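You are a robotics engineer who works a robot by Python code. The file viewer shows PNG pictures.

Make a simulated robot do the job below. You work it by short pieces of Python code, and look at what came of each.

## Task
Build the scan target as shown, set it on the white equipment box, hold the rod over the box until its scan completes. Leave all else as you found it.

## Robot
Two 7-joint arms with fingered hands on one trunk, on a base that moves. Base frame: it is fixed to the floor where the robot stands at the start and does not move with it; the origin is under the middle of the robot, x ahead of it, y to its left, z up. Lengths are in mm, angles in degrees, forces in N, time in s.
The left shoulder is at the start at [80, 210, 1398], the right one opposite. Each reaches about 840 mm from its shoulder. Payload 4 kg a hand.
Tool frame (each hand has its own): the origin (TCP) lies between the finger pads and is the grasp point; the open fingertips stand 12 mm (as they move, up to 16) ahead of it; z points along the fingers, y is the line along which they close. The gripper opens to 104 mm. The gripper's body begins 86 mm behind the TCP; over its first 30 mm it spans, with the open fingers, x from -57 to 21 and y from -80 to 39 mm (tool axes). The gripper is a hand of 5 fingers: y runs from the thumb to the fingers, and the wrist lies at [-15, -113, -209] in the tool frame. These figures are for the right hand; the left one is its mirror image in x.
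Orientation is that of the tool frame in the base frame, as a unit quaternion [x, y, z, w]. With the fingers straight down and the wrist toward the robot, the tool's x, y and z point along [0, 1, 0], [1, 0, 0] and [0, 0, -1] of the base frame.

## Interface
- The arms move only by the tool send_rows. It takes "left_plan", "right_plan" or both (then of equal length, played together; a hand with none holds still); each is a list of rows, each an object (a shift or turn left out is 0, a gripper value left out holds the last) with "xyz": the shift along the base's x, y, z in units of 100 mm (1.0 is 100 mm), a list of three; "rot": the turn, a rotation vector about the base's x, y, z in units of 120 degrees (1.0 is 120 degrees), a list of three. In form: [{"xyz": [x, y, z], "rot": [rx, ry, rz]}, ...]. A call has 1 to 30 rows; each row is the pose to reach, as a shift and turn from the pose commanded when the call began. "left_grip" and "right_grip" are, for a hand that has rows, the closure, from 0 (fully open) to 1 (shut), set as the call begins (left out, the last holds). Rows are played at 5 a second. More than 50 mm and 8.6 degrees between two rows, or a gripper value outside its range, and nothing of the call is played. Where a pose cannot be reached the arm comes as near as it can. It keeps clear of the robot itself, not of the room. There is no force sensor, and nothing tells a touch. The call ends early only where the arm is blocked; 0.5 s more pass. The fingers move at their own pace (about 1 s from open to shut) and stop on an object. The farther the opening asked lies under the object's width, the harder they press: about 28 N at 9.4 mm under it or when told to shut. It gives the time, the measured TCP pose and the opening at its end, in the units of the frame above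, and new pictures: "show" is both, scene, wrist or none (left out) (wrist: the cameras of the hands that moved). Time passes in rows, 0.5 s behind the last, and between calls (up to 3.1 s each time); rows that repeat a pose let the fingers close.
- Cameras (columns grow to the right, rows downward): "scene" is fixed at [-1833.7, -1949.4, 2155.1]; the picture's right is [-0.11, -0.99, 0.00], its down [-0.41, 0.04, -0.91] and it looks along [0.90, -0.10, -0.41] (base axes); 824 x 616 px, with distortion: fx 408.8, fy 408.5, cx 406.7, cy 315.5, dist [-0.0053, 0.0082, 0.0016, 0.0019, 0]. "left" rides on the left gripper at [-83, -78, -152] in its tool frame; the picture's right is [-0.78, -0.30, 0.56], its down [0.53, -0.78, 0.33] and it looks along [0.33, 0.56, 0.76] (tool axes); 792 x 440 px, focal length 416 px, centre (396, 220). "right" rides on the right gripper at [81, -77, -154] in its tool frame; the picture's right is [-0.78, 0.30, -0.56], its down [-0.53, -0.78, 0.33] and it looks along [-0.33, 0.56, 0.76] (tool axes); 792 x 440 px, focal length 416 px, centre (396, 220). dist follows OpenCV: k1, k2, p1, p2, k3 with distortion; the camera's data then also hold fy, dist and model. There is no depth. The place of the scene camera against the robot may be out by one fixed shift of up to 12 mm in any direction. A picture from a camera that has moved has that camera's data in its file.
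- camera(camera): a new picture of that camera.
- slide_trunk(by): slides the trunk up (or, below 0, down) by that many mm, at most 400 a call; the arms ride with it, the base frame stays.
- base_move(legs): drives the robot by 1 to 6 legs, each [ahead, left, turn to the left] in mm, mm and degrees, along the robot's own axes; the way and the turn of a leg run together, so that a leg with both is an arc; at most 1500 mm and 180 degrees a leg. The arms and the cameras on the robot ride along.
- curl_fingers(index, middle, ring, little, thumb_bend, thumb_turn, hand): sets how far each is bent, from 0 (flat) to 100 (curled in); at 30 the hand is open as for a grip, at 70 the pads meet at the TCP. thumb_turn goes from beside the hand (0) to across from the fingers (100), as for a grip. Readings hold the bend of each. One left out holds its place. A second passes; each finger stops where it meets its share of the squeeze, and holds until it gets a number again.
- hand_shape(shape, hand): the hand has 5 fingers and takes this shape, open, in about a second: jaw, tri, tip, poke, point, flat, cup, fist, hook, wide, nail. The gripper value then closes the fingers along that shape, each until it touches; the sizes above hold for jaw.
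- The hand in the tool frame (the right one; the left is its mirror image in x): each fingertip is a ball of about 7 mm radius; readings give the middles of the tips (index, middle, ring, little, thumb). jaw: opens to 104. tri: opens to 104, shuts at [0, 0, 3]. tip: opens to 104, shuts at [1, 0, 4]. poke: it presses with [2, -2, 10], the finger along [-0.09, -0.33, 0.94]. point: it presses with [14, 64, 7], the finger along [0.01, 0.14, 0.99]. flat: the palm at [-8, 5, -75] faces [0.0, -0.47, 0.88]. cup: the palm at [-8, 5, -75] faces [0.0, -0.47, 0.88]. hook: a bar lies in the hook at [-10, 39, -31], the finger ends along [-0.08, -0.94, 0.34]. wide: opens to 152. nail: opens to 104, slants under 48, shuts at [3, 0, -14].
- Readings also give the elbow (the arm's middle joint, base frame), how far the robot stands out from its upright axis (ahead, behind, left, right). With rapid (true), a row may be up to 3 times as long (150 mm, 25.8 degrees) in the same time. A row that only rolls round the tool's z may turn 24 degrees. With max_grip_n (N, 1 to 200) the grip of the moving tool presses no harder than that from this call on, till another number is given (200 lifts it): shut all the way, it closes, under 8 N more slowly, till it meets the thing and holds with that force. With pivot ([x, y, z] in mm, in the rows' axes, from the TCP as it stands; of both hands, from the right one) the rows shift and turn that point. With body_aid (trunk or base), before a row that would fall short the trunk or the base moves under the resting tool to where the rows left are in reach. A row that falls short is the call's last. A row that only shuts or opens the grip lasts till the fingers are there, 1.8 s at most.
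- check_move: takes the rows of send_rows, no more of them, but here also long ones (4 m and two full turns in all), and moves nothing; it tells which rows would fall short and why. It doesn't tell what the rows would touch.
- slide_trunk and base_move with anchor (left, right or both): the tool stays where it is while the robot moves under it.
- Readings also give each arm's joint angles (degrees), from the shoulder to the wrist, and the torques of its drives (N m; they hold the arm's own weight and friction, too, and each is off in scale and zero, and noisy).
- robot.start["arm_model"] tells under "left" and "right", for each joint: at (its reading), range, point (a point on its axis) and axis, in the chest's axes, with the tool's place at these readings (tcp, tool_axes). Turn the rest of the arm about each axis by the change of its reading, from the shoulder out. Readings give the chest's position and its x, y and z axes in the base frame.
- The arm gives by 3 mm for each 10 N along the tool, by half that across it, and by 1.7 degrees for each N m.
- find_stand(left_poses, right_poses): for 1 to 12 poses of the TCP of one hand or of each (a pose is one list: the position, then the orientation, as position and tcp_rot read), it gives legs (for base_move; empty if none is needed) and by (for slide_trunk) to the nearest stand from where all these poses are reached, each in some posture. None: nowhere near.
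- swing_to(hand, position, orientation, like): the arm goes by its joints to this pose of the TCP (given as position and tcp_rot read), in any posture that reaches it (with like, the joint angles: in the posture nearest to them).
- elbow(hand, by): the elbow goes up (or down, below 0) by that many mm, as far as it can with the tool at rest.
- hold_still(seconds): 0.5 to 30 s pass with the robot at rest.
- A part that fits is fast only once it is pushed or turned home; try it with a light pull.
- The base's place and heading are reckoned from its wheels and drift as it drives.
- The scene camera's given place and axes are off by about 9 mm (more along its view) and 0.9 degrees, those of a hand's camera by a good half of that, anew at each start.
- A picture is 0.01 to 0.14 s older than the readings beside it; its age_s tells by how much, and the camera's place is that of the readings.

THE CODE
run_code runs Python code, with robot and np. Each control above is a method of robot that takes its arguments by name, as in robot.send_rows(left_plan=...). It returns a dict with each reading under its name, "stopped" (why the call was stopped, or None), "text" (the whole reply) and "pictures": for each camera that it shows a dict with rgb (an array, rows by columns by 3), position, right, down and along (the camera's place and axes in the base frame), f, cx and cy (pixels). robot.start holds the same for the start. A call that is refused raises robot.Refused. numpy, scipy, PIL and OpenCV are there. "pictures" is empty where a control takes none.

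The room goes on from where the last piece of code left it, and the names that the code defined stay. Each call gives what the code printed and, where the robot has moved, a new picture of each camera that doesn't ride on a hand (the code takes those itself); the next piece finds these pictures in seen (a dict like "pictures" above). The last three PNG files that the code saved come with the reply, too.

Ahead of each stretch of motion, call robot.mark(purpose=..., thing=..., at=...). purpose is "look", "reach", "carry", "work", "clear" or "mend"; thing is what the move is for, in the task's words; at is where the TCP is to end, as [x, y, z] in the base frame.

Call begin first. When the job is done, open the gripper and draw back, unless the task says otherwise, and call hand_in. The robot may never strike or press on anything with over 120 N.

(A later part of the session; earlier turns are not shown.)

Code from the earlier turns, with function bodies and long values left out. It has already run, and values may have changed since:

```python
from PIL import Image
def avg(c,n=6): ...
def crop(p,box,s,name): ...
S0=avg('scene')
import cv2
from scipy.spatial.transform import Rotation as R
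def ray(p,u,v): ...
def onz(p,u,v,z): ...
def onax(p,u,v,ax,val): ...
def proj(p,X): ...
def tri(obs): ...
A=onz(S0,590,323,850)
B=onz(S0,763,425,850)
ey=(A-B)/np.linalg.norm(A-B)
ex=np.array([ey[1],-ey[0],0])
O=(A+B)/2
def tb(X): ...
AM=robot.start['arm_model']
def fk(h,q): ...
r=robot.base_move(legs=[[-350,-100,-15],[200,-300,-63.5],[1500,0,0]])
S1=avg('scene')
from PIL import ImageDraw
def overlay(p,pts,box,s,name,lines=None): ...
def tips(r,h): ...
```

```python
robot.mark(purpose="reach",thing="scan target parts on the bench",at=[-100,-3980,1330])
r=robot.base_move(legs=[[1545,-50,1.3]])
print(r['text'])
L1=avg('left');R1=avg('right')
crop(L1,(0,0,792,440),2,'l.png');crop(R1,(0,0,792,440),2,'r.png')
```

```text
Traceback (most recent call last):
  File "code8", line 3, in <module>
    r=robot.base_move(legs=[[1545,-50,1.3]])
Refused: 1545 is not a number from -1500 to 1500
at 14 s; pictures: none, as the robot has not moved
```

```python
r=robot.base_move(legs=[[775,-25,0.65],[770,-25,0.65]])
print(r['text'])
L1=avg('left');R1=avg('right')
crop(L1,(0,0,792,440),2,'l.png');crop(R1,(0,0,792,440),2,'r.png')
```

```text
clock: 23.8
left_position: [303.0, -3855.7, 1404.9]
left_tcp_rot: [0.994, 0.111, 0.0, -0.002]
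left_opening: 103.5
left_shape: jaw
left_bend: [30.0, 30.0, 30.0, 30.0, 30.0, 97.0]
left_fingertips: [[-6.4, 58.3, 3.1], [10.6, 58.7, 3.5], [27.8, 60.0, 0.2], [43.5, 57.3, -19.3], [-0.3, -59.0, 2.8]]
left_joint angles: [37.8, 104.8, -45.4, 110.3, 82.7, -115.6, 67.9]
left_joint torques: [-0.22, 12.28, 2.93, -1.84, -0.53, 0.36, -0.13]
left_elbow: [545.9, -3691.5, 1461.5]
right_position: [-125.4, -4058.0, 1333.7]
right_tcp_rot: [0.994, 0.111, 0.001, -0.002]
right_opening: 103.4
right_shape: jaw
right_bend: [30.0, 30.0, 30.0, 30.0, 30.0, 97.0]
right_fingertips: [[5.7, 56.9, 3.1], [-10.3, 59.1, 4.0], [-28.2, 59.0, 0.4], [-43.1, 57.5, -18.4], [-0.2, -60.0, 1.6]]
right_joint angles: [55.0, 76.1, -39.5, 95.9, 58.6, -105.8, 17.8]
right_joint torques: [0.69, 12.09, 4.38, 1.24, -0.09, 0.73, 0.19]
right_elbow: [-305.3, -3811.0, 1311.3]
trunk travel left (down, up): [-773.0, 67.0]
robot x, y, heading: [84.9, -3484.9, -77.5]
stands out: [588.0, 270.0, 474.0, 526.0]
chest position: [88.5, -3490.4, 1398.0]
chest axes: [[0.2221, -0.975, -0.0042], [0.975, 0.2221, 0.0003], [0.0006, -0.0041, 1.0]]
at 24 s; pictures: scene, l.png, r.png
```

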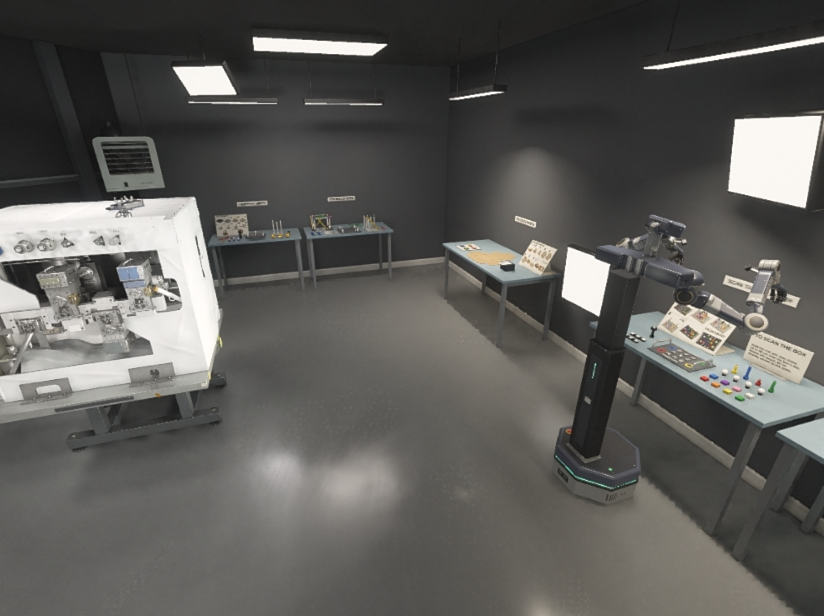

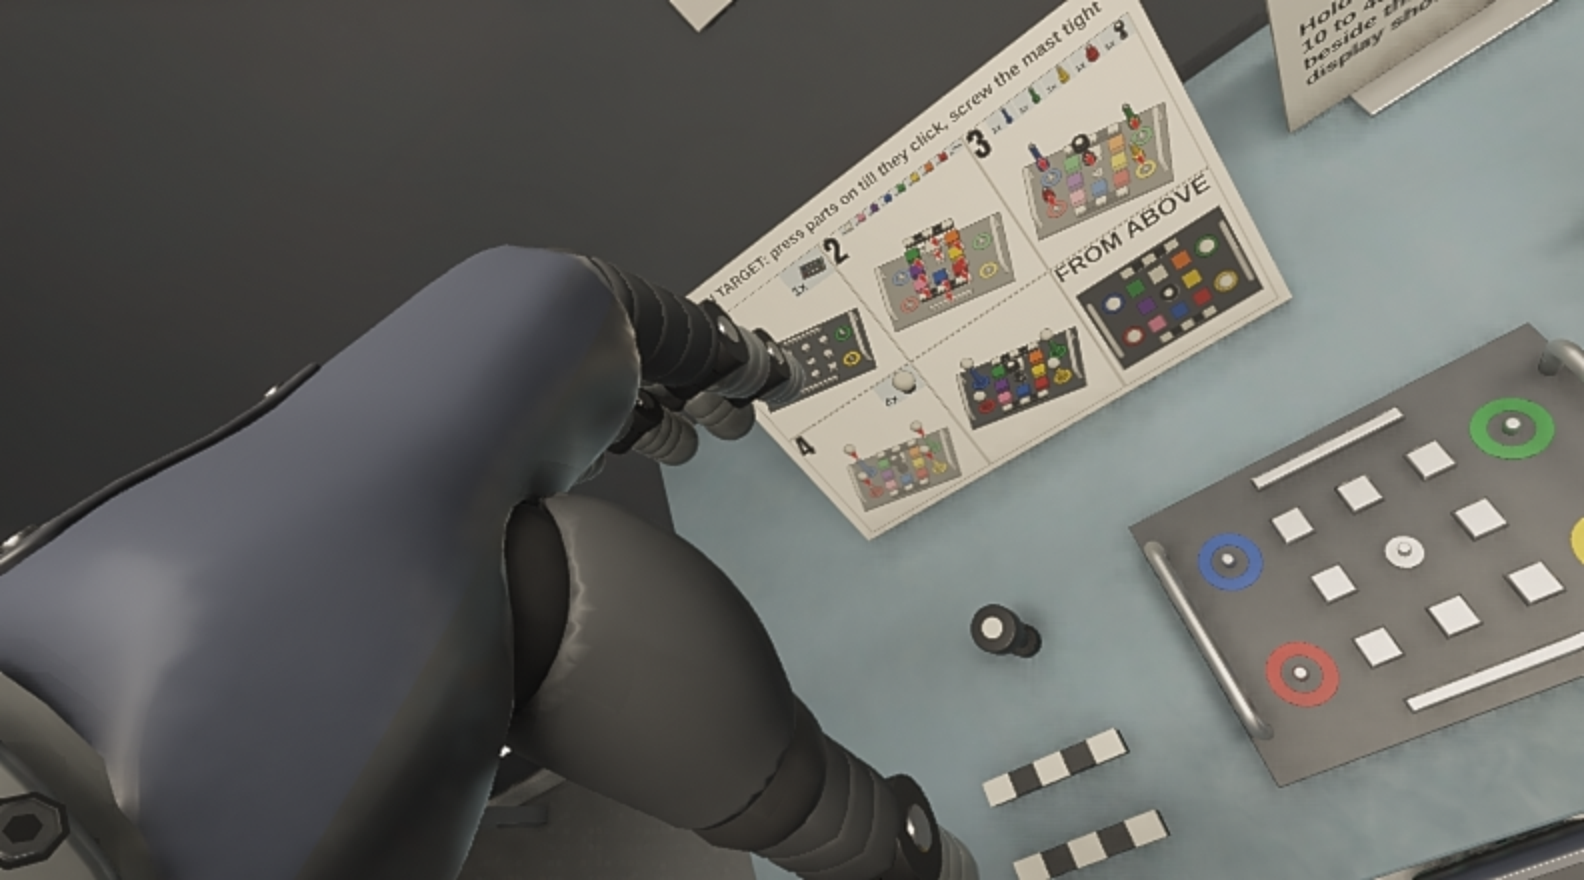

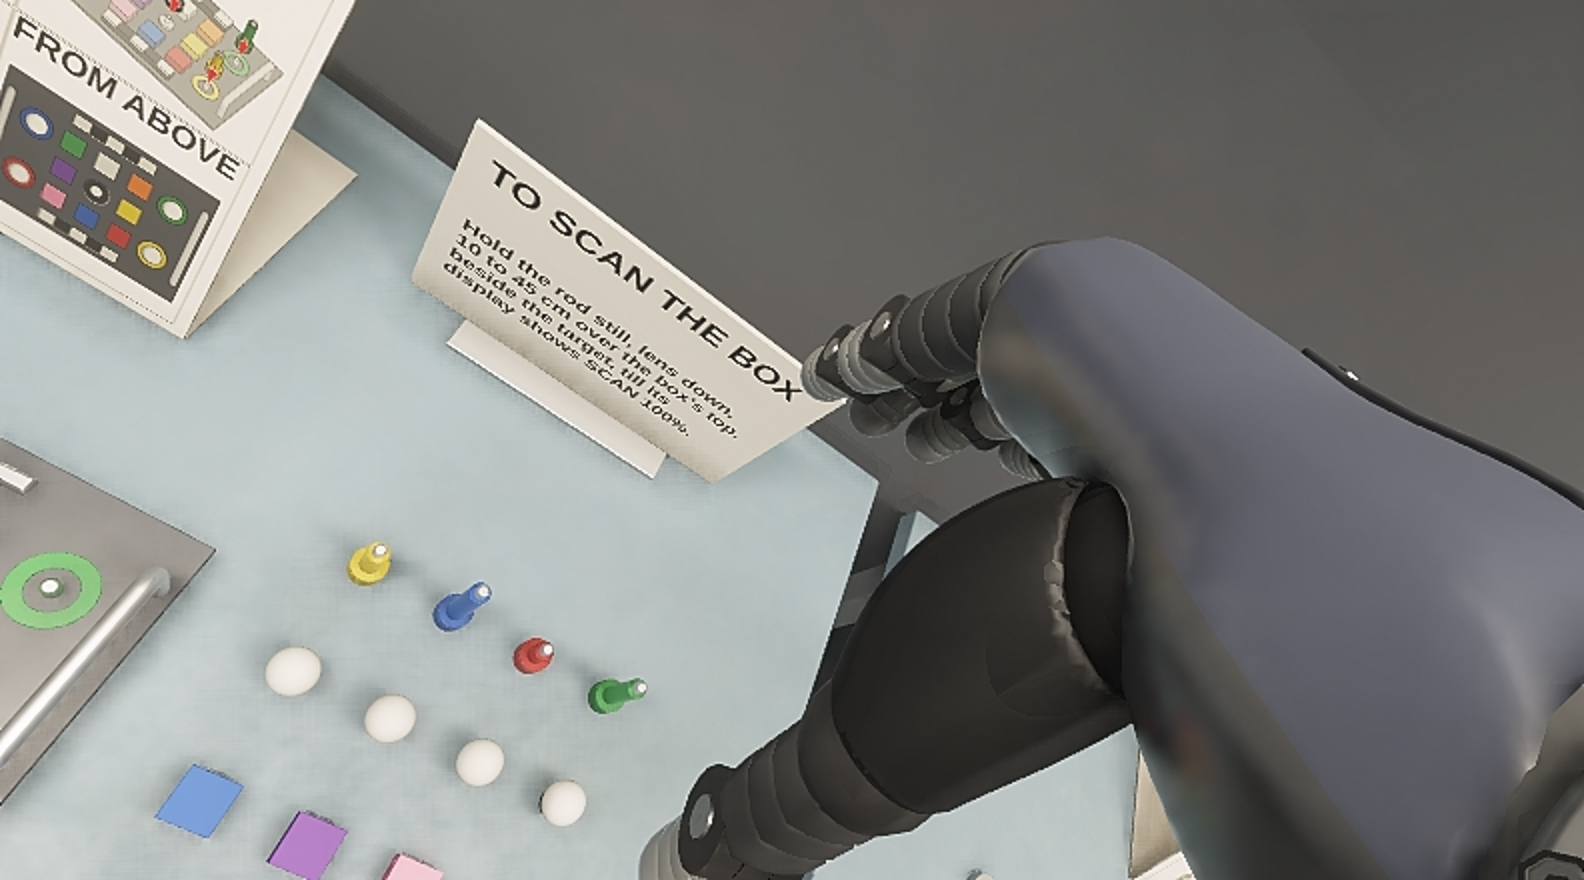

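```python
L1=avg('left',10);R1=avg('right',10)
src=np.float32([[687,297],[1128,-35],[1291,297],[871,540]])/2-0.25
dst=np.float32([[0,0],[1600,0],[1600,1100],[0,1100]])
H=cv2.getPerspectiveTransform(src,dst)
Image.fromarray(cv2.warpPerspective(L1['rgb'],H,(1600,1100),flags=cv2.INTER_CUBIC)).save('a.png')
crop(R1,(0,0,170,170),7,'b.png')
crop(L1,(470,150,792,440),4.5,'c.png')
```

```text
at 24 s; pictures: a.png, b.png, c.png
```

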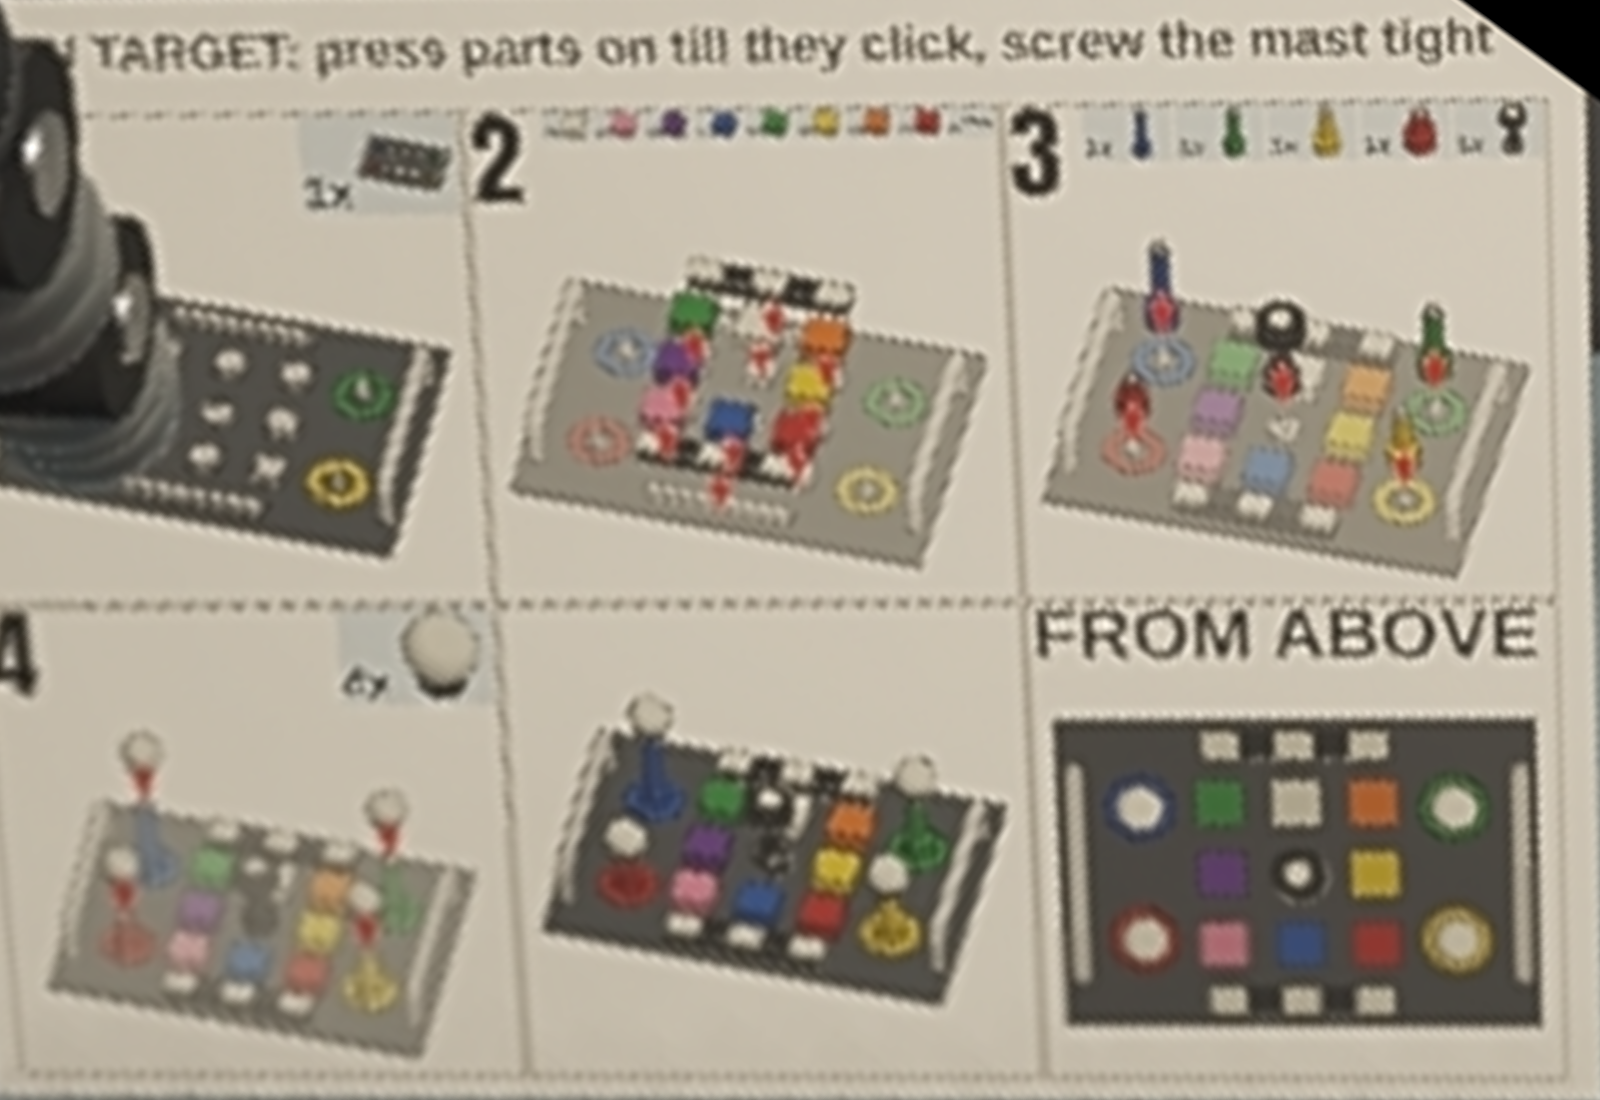

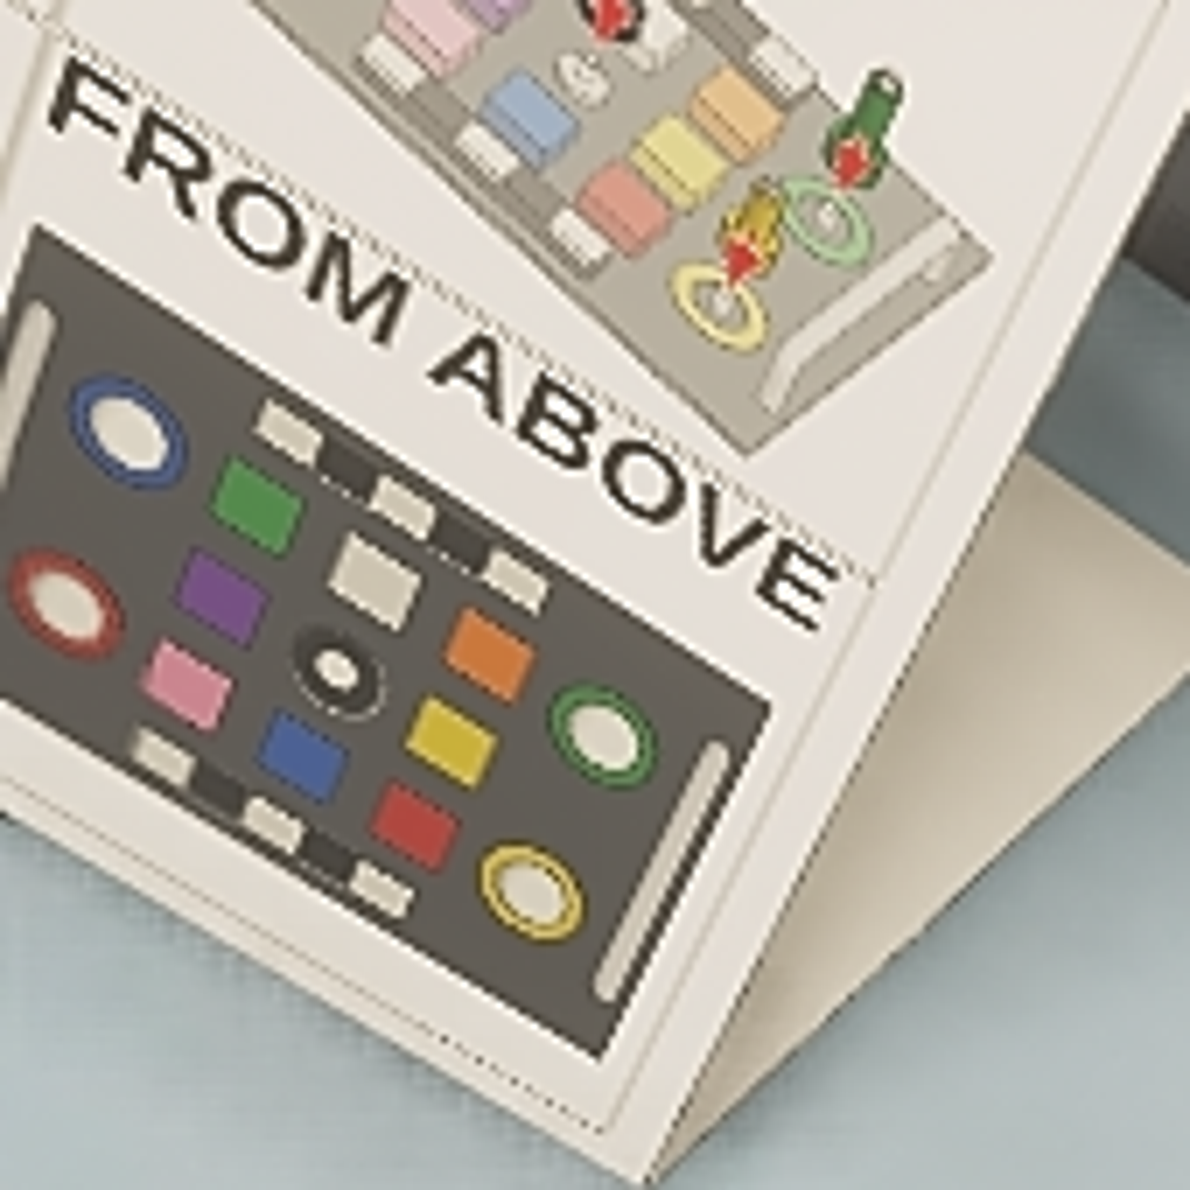

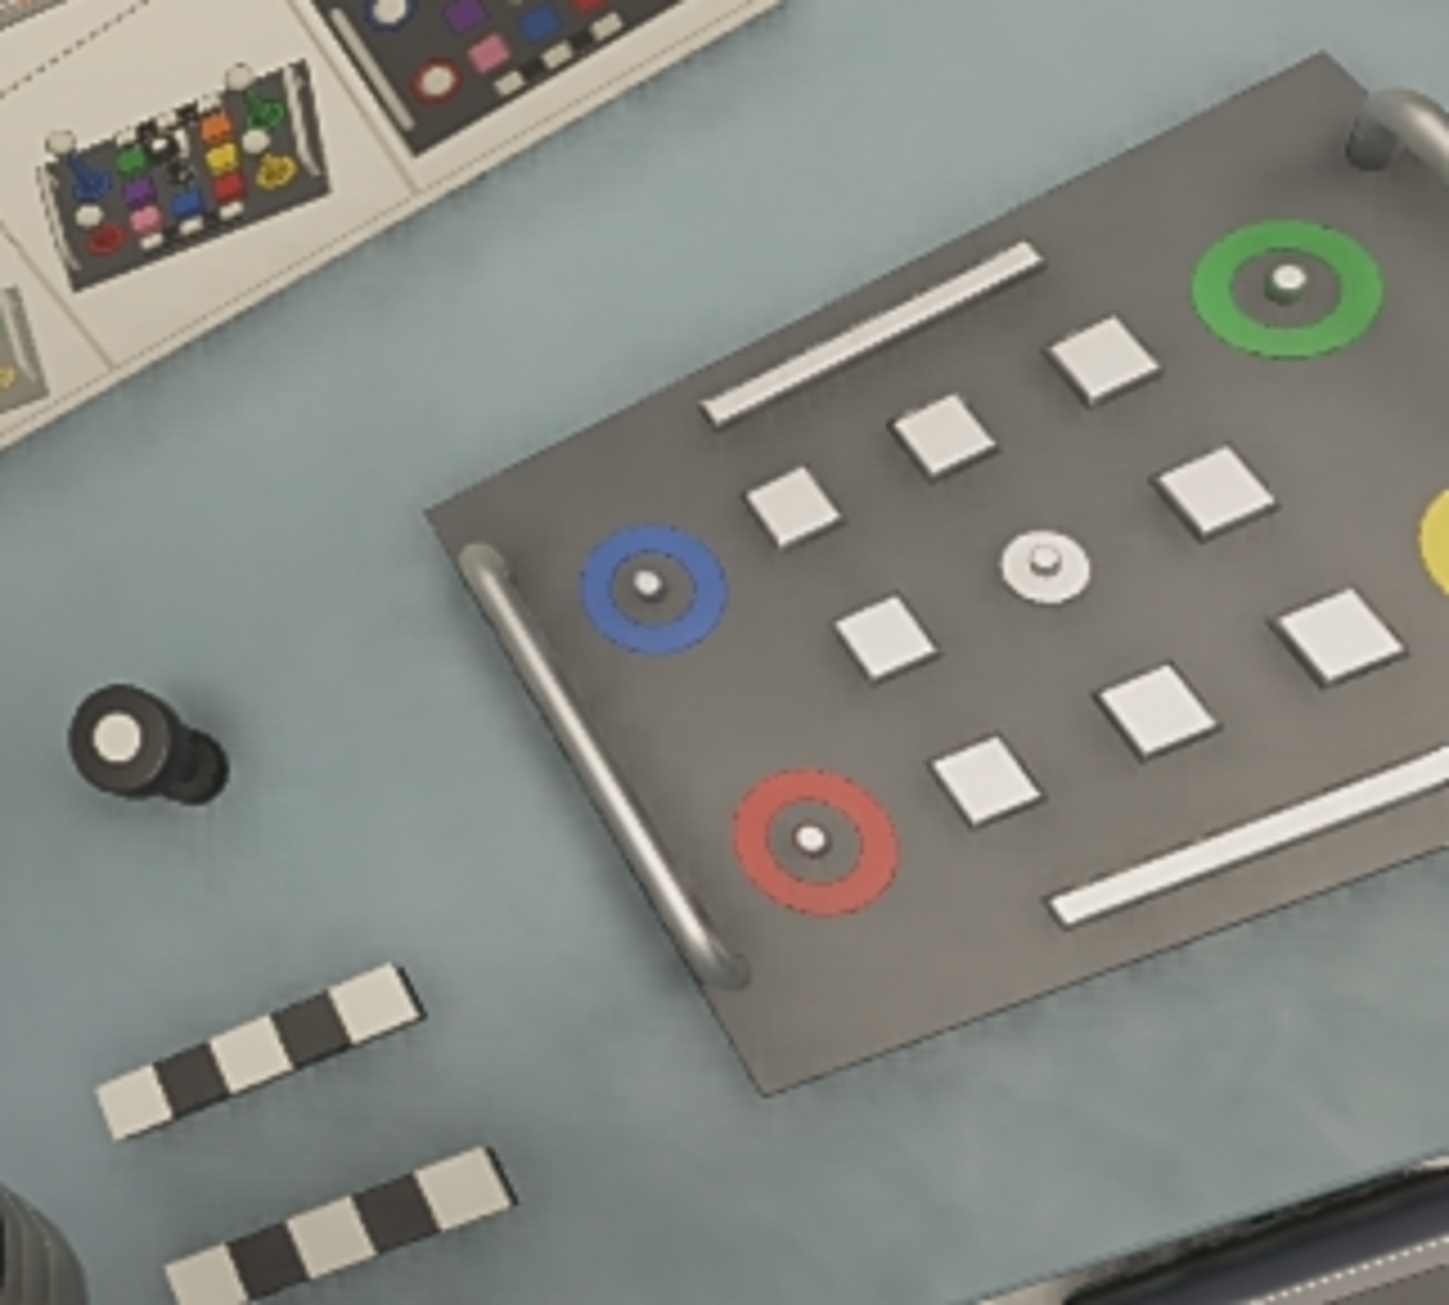

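```python
print(r['left_tcp_rot'],r['left_position'],L1['right'].tolist(),L1['position'].tolist())
HD=np.radians(-77.5); RW=R.from_euler('z',HD).as_matrix(); OW=np.array([84.9,-3484.9,0])
def toW(X): return (np.array(X,float)-OW)@RW
def toB(X): return np.array(X,float)@RW.T+OW
def camW(p):
    q=dict(p); q['position']=toW(p['position'])
    for k in ['right','down','along']: q[k]=np.array(p[k])@RW
    return q
l1=camW(L1);r1=camW(R1)
for n,a,b in [('greenpin',(1512,424),(49,586)),('corner',(1528,323),(215,550)),('cardcorner',(1291,297),(186,338)),('card2',(1291,131),(412,280)),('railend',(1403,415),(35,487))]:
    print(n,tri([(l1,a[0]/2-.25,a[1]/2-.25),(r1,b[0]/2-.25,b[1]/2-.25)]))
def ortho(p,z,xr,yr,s,name=None):
    xs=np.arange(xr[1],xr[0],-1/s);ys=np.arange(yr[1],yr[0],-1/s)
    Y,X=np.meshgrid(ys,xs); uv=proj(p,np.stack([X,Y,np.full_like(X,z)],-1)).astype(np.float32)
    im=cv2.remap(p['rgb'],uv[...,0],uv[...,1],cv2.INTER_CUBIC)
    if name: Image.fromarray(im).save(name)
    return im
ortho(l1,855,(300,700),(-200,450),2.4,'a.png');ortho(r1,860,(300,700),(-500,0),2.4,'b.png');
```

```text
[0.994, 0.111, 0.0, -0.002] [303.0, -3855.7, 1404.9] [-0.8223, 0.1171, -0.5568] [203.6, -3797.2, 1556.3]
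greenpin (array([ 499.1, -132. ,  905.4]), [array([-2.5, -1.5]), array([-1.3,  2.9])])
corner (array([ 554. , -182.5,  896.2]), [array([-2.1, -1.2]), array([-0.9,  2.3])])
cardcorner (array([660.8, -91.2, 891.3]), [array([-1.4, -1.1]), array([-0.9,  2. ])])
card2 (array([ 784. , -170.9,  898.1]), [array([-0.9, -0.7]), array([-0.5,  1.1])])
railend (array([540.7, -92. , 895.4]), [array([-2.9, -2. ]), array([-1.8,  3.7])])
at 24 s; pictures: a.png, b.png
```

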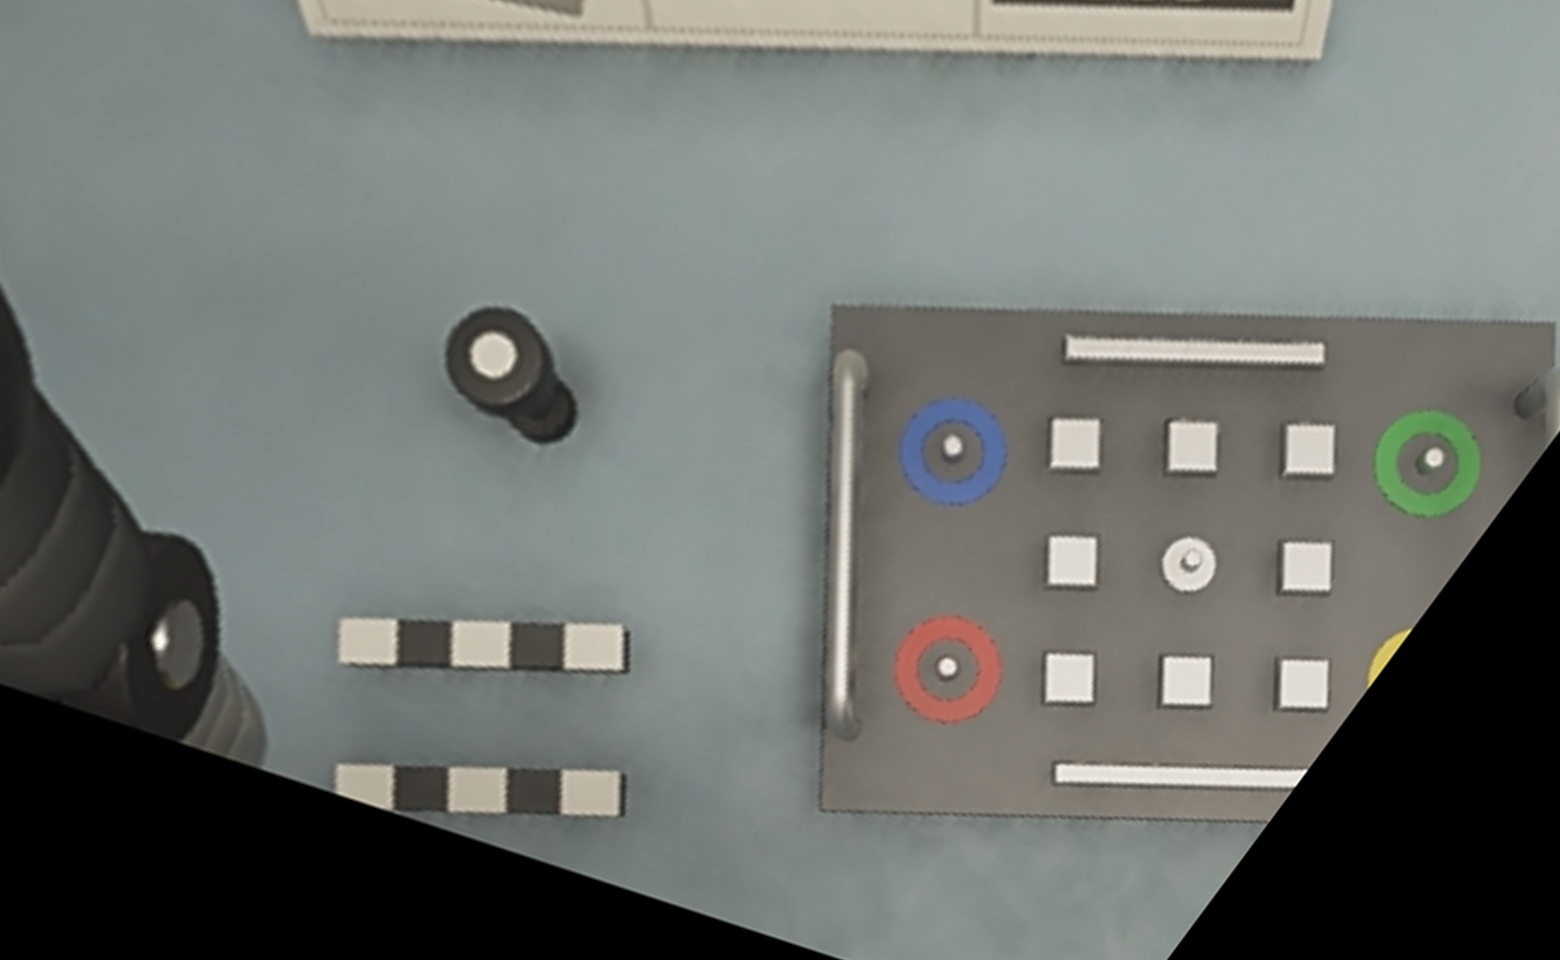

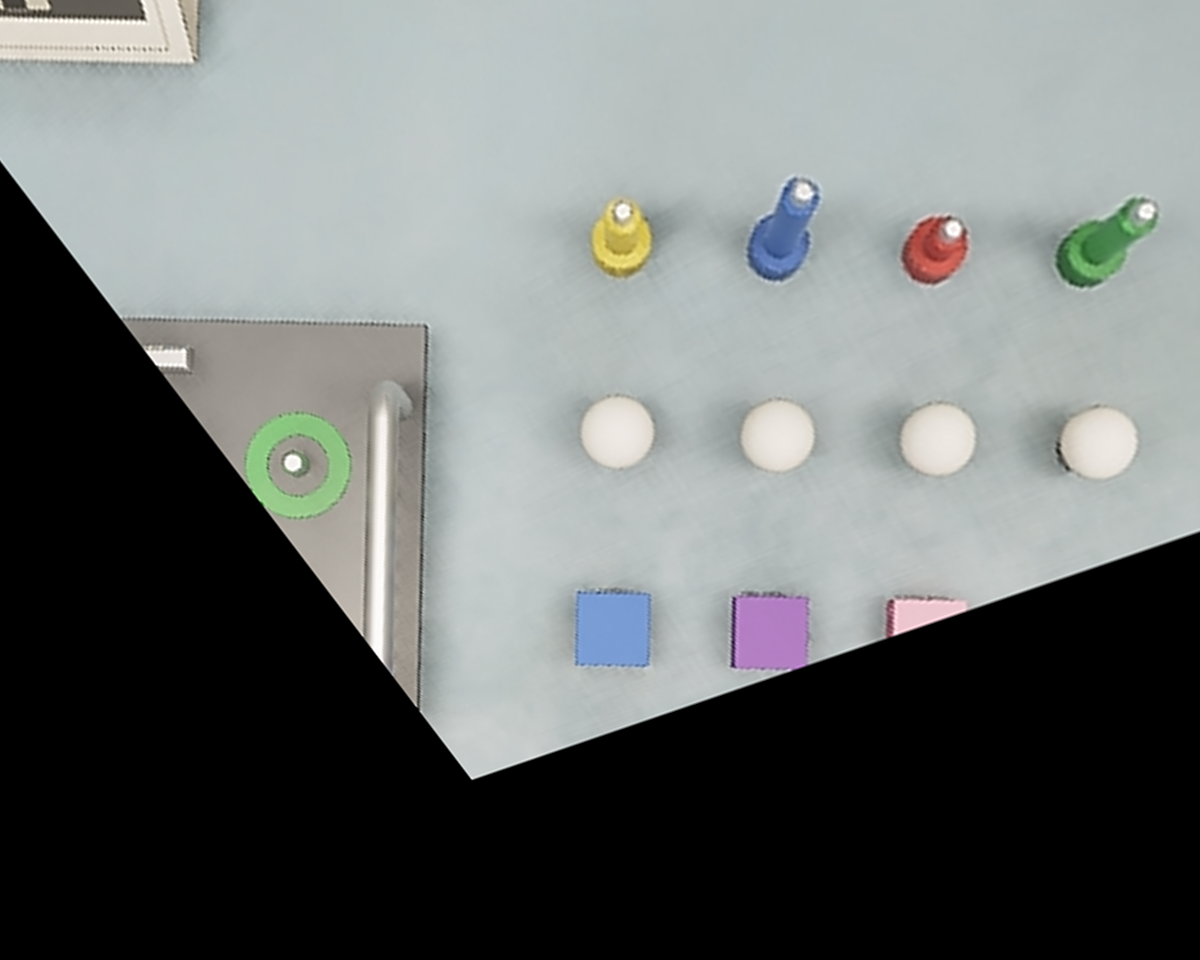

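```python
from scipy.optimize import least_squares
RD=np.array([[0,1,0],[1,0,0],[0,0,-1.]]).T
def Ryaw(a,pitch=0,roll=0): # tool orientation in W: fingers down, yawed by a
    return R.from_euler('z',a,degrees=True).as_matrix()@R.from_euler('y',-pitch,degrees=True).as_matrix()@R.from_euler('x',roll,degrees=True).as_matrix()@RD
def ik(h,p,T,q0=None,w=0.02):
    rg=np.array(AM[h]['range']);mid=rg.mean(1);hw=(rg[:,1]-rg[:,0])/2
    q0=np.array(AM[h]['at']) if q0 is None else np.array(q0,float)
    def f(q):
        pp,TT,_,_=fk(h,q)
        return np.r_[pp-p,np.degrees(R.from_matrix(TT@T.T).as_rotvec())*3,w*50*((q-mid)/hw)**5]
    s=least_squares(f,np.clip(q0,rg[:,0]+1,rg[:,1]-1),bounds=(rg[:,0],rg[:,1]))
    return s.x,np.linalg.norm(s.fun[:6]),np.min(np.minimum(s.x-rg[:,0],rg[:,1]-s.x))
cases=[('right',(385,-440,865),90),('right',(385,-250,865),90),('right',(455,-440,865),90),('right',(410,20,870),90),('right',(510,20,870),90),('right',(410,-80,870),90),('right',(590,-440,900),0),('right',(510,70,950),0),('right',(510,70,950),45),('left',(370,250,865),0),('left',(370,-30,870),0),('left',(550,-30,870),0),('left',(460,-30,950),30),('left',(460,-30,950),-60),('left',(460,-30,950),-150)]
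for dz in [0,-100,-180]:
    print('dz',dz)
    for h,p,a in cases:
        q,e,m=ik(h,np.array(p)-[3,0,1398+dz],Ryaw(a))
        print(h,p,a,q,round(e,1),round(m),fk(h,q)[2][3]+[3,0,1398+dz])
```

```text
dz 0
right (385, -440, 865) 90 [  64.6   52.6  -84.2   28.7   96.6  -83.  -131.4] 0.0 27 [ 163.7 -432.  1214.8]
right (385, -250, 865) 90 [  73.3   37.6  -91.9   66.    79.5  -72.6 -100. ] 0.0 34 [ 113.6 -391.1 1161.3]
right (455, -440, 865) 90 [  42.2   57.1  -46.6    2.    72.9  -83.1 -139.7] 8.4 0 [ 251.1 -384.5 1224.6]
right (410, 20, 870) 90 [ 23.1  27.1 -68.4  65.   60.5 -58.1 -67. ] 0.0 57 [ 192.6 -277.8 1128.4]
right (510, 20, 870) 90 [  2.2  43.  -52.2  34.9  75.  -57.4 -81.8] 0.0 33 [ 275.  -232.7 1171.2]
right (410, -80, 870) 90 [ 46.9  27.5 -79.   69.3  65.2 -65.2 -78.8] 0.0 50 [ 157.9 -321.5 1130.7]
right (590, -440, 900) 0 [ 38.3  38.5 -16.3  40.4  32.8 -46.6 -38.6] 0.0 38 [ 211.2 -320.3 1152. ]
right (510, 70, 950) 0 [-48.   26.5  12.7  67.4 -28.8 -64.1  41. ] 0.0 51 [ 154.9 -119.9 1121.5]
right (510, 70, 950) 45 [  6.1  34.6 -57.7  68.9  28.  -52.3   1.2] 0.0 63 [ 238.7 -243.4 1145.7]
left (370, 250, 865) 0 [  86.8   51.9 -141.3   95.6   -8.1  -37.4   76.4] 0.0 6 [  81.   456.7 1225.3]
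left (370, -30, 870) 0 [-35.3   1.2 -17.1  81.3 -32.1 -62.2  62.6] 0.0 53 [  73.3  222.6 1097.8]
left (550, -30, 870) 0 [-17.   30.4 -30.6  49.  -14.8 -50.6  54.3] 0.0 47 [ 214.   180.3 1131. ]
left (460, -30, 950) 30 [ -3.1  56.  -97.8  71.9  25.1 -89.6 117.1] 0.0 25 [ 330.8  216.7 1233.3]
left (460, -30, 950) -60 [ 22.9  28.4 -66.3  79.8  39.1 -57.2 -22.2] 0.0 58 [ 197.7  280.2 1130.7]
left (460, -30, 950) -150 [  -8.2   63.   -82.3   25.4  104.3  -87.1 -121.8] 0.0 23 [ 345.9  192.4 1260.2]
dz -100
right (385, -440, 865) 90 [  76.1   64.2  -96.    52.2  106.9  -85.3 -117. ] 0.0 30 [ 125.5 -477.2 1169.9]
right (385, -250, 865) 90 [ 76.8  53.2 -99.5  83.6  91.5 -72.7 -85.9] 0.0 30 [ 115.9 -449.7 1121.5]
right (455, -440, 865) 90 [  58.5   64.8  -87.2   31.3  107.   -88.2 -121.4] 0.0 27 [ 204.3 -451.  1170.3]
right (410, 20, 870) 90 [ 30.7  38.7 -80.2  82.3  65.4 -64.1 -49.5] 0.0 51 [ 229.1 -320.9 1062.7]
right (510, 20, 870) 90 [ 14.9  50.8 -69.9  56.4  80.1 -62.5 -63. ] 0.0 53 [ 295.5 -286.1 1104. ]
right (410, -80, 870) 90 [ 51.6  40.9 -88.3  86.5  73.1 -68.7 -61.8] 0.0 46 [ 186.  -375.6 1071.7]
right (590, -440, 900) 0 [ 51.2  43.1 -39.   58.5  38.4 -59.4 -21.7] 0.0 56 [ 191.5 -368.2 1069.1]
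right (510, 70, 950) 0 [  2.6  67.6 -92.7  79.5  31.4 -78.1  84.8] 0.0 37 [ 356.2 -241.8 1185.6]
right (510, 70, 950) 45 [ 13.6  52.  -73.8  81.   40.1 -61.2  16.1] 0.0 54 [ 301.8 -283.1 1110. ]
left (370, 250, 865) 0 [  85.6   64.7 -135.3  114.6    5.4  -47.3   72. ] 0.0 12 [  86.6  488.1 1182.5]
left (370, -30, 870) 0 [-48.7   3.2  -3.4  98.6 -28.7 -78.7  52. ] 0.0 36 [ 79.1 213.5 997.5]
left (550, -30, 870) 0 [-17.2  30.2 -24.5  67.8 -12.5 -67.6  43.7] 0.0 47 [ 211.7  178.4 1030.1]
left (460, -30, 950) 30 [  -4.2   81.6 -109.9   84.    52.3  -90.5  126.4] 0.0 24 [ 377.9  207.8 1262. ]
left (460, -30, 950) -60 [ 27.2  48.2 -78.8  91.9  50.2 -62.7  -3.7] 0.0 52 [ 267.5  329.1 1095.7]
left (460, -30, 950) -150 [   0.4   74.   -90.3   43.4  114.5  -90.  -109.6] 0.0 25 [ 367.8  232.9 1216.2]
dz -180
right (385, -440, 865) 90 [  79.6   74.7  -98.    62.5  115.4  -87.6 -109.9] 0.0 27 [ 112.5 -498.3 1142.2]
right (385, -250, 865) 90 [ 76.6  65.  -97.6  93.  100.8 -74.1 -77.7] 0.0 30 [ 123.5 -479.6 1094.4]
right (455, -440, 865) 90 [  64.5   74.   -92.3   44.5  115.   -90.6 -112.4] 0.0 24 [ 185.8 -478.5 1137.1]
right (410, 20, 870) 90 [ 31.2  53.1 -84.   91.4  74.8 -65.2 -37.3] 0.0 50 [ 273.9 -350.  1037.4]
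right (510, 20, 870) 90 [ 18.9  60.6 -75.4  66.1  86.3 -65.8 -52.9] 0.0 49 [ 318.5 -311.6 1067.5]
right (410, -80, 870) 90 [ 50.5  55.4 -89.5  95.7  83.4 -68.7 -50.5] 0.0 46 [ 221.4 -412.5 1048.3]
right (590, -440, 900) 0 [ 59.8  55.1 -56.5  66.6  49.9 -64.4  -9.4] 0.0 47 [ 186.  -424.9 1038. ]
right (510, 70, 950) 0 [  2.7  84.4 -96.1  84.5  47.8 -80.2  87.9] 0.0 35 [ 376.9 -243.2 1191.8]
right (510, 70, 950) 45 [ 15.1  69.2 -79.7  86.   53.7 -64.1  24.9] 0.0 51 [ 344.1 -301.3 1109.4]
left (370, 250, 865) 0 [  83.7   76.1 -125.8  126.4   19.5  -53.5   70.4] 0.0 21 [  95.5  504.8 1157.6]
left (370, -30, 870) 0 [   5.1   75.1 -111.5  108.3   33.9  -89.1  113.8] 0.0 26 [ 368.6  255.1 1149. ]
left (550, -30, 870) 0 [  8.6  64.3 -87.5  77.   29.  -74.6  74.5] 0.0 40 [ 343.6  270.8 1087.9]
left (460, -30, 950) 30 [  -3.9   96.2 -109.    89.    65.8  -92.   125.4] 0.0 23 [ 377.5  209.4 1257.7]
left (460, -30, 950) -60 [ 26.9  67.  -81.9  97.   63.5 -63.5   7.2] 0.0 50 [ 316.   352.6 1098.7]
left (460, -30, 950) -150 [   2.9   83.3  -91.1   49.6  121.6  -93.8 -103.5] 0.0 21 [ 376.1  245.8 1184.1]
at 24 s; pictures: none, as the robot has not moved
```

```python
import pickle
from scipy.spatial.transform import Slerp
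cur=r
LOG=[]
def pose(h,rr=None):
    rr=rr or cur
    return toW(rr[h+'_position']),RW.T@R.from_quat(rr[h+'_tcp_rot']).as_matrix()
def upd(rr):
    global cur
    cur=rr
    if rr['stopped']: print('STOPPED',rr['stopped'])
    return rr
def snap(h,n=4,tag=''):
    p=camW(avg(h,n)); p['h']=h;p['tag']=tag;p['cur']={k:v for k,v in cur.items() if k!='pictures'}
    p['tcp'],p['T']=pose(h);p['i']=len(LOG);LOG.append(p);return p
def rv(T,T0=None): return np.degrees(R.from_matrix(T@(RD if T0 is None else T0).T).as_rotvec())
def st(h):
    p,T=pose(h);print(h,'tcp',p,'rot',rv(T),'open',cur[h+'_opening'],'q',cur[h+'_joint angles'],'t',cur['clock'])
def mark(purpose,thing,at): robot.mark(purpose=purpose,thing=thing,at=[round(float(x),1) for x in toB(at)])
l1=snap('left',8);r1=snap('right',8)
mark('reach','scale bar',[410,120,1300])
upd(robot.slide_trunk(by=-100))
upd(robot.hand_shape(shape='tri',hand='left'))
upd(robot.hand_shape(shape='tip',hand='right'))
print(cur['text'])
l2=snap('left',8);r2=snap('right',8)
crop(l2,(0,0,792,440),2,'l.png');crop(r2,(0,0,792,440),2,'r.png')
```

```text
clock: 27.4
left_position: [303.7, -3854.2, 1304.7]
left_tcp_rot: [0.994, 0.112, 0.001, -0.001]
left_opening: 102.0
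left_shape: tri
left_bend: [31.0, 30.0, 95.0, 96.0, 30.0, 97.0]
left_fingertips: [[-9.0, 57.4, 2.8], [8.5, 59.4, 5.3], [25.0, -6.9, -55.1], [36.0, -8.1, -61.0], [0.6, -60.6, 1.8]]
left_joint angles: [37.8, 104.7, -45.6, 110.2, 82.6, -115.3, 67.7]
left_joint torques: [-0.27, 11.84, 2.71, -1.98, -0.55, 0.45, -0.15]
left_elbow: [545.9, -3691.2, 1360.0]
right_position: [-126.4, -4056.1, 1233.9]
right_tcp_rot: [0.994, 0.111, 0.001, -0.001]
right_opening: 103.3
right_shape: tip
right_bend: [30.0, 92.0, 94.0, 93.0, 30.0, 97.0]
right_fingertips: [[-0.2, 57.8, 2.7], [-9.1, -3.0, -45.9], [-25.0, -7.2, -52.5], [-35.7, -9.3, -57.1], [-0.2, -60.0, 1.6]]
right_joint angles: [54.8, 76.1, -39.5, 95.6, 58.4, -105.7, 17.7]
right_joint torques: [0.61, 11.94, 4.3, 0.89, -0.1, 0.79, 0.13]
right_elbow: [-301.0, -3810.3, 1213.1]
trunk travel left (down, up): [-673.0, 167.0]
robot x, y, heading: [84.8, -3484.5, -77.5]
stands out: [577.0, 270.0, 474.0, 526.0]
chest position: [86.5, -3488.2, 1298.1]
chest axes: [[0.222, -0.975, -0.0025], [0.975, 0.222, 0.0005], [0.0001, -0.0026, 1.0]]
at 27 s; pictures: scene, l.png, r.png
```

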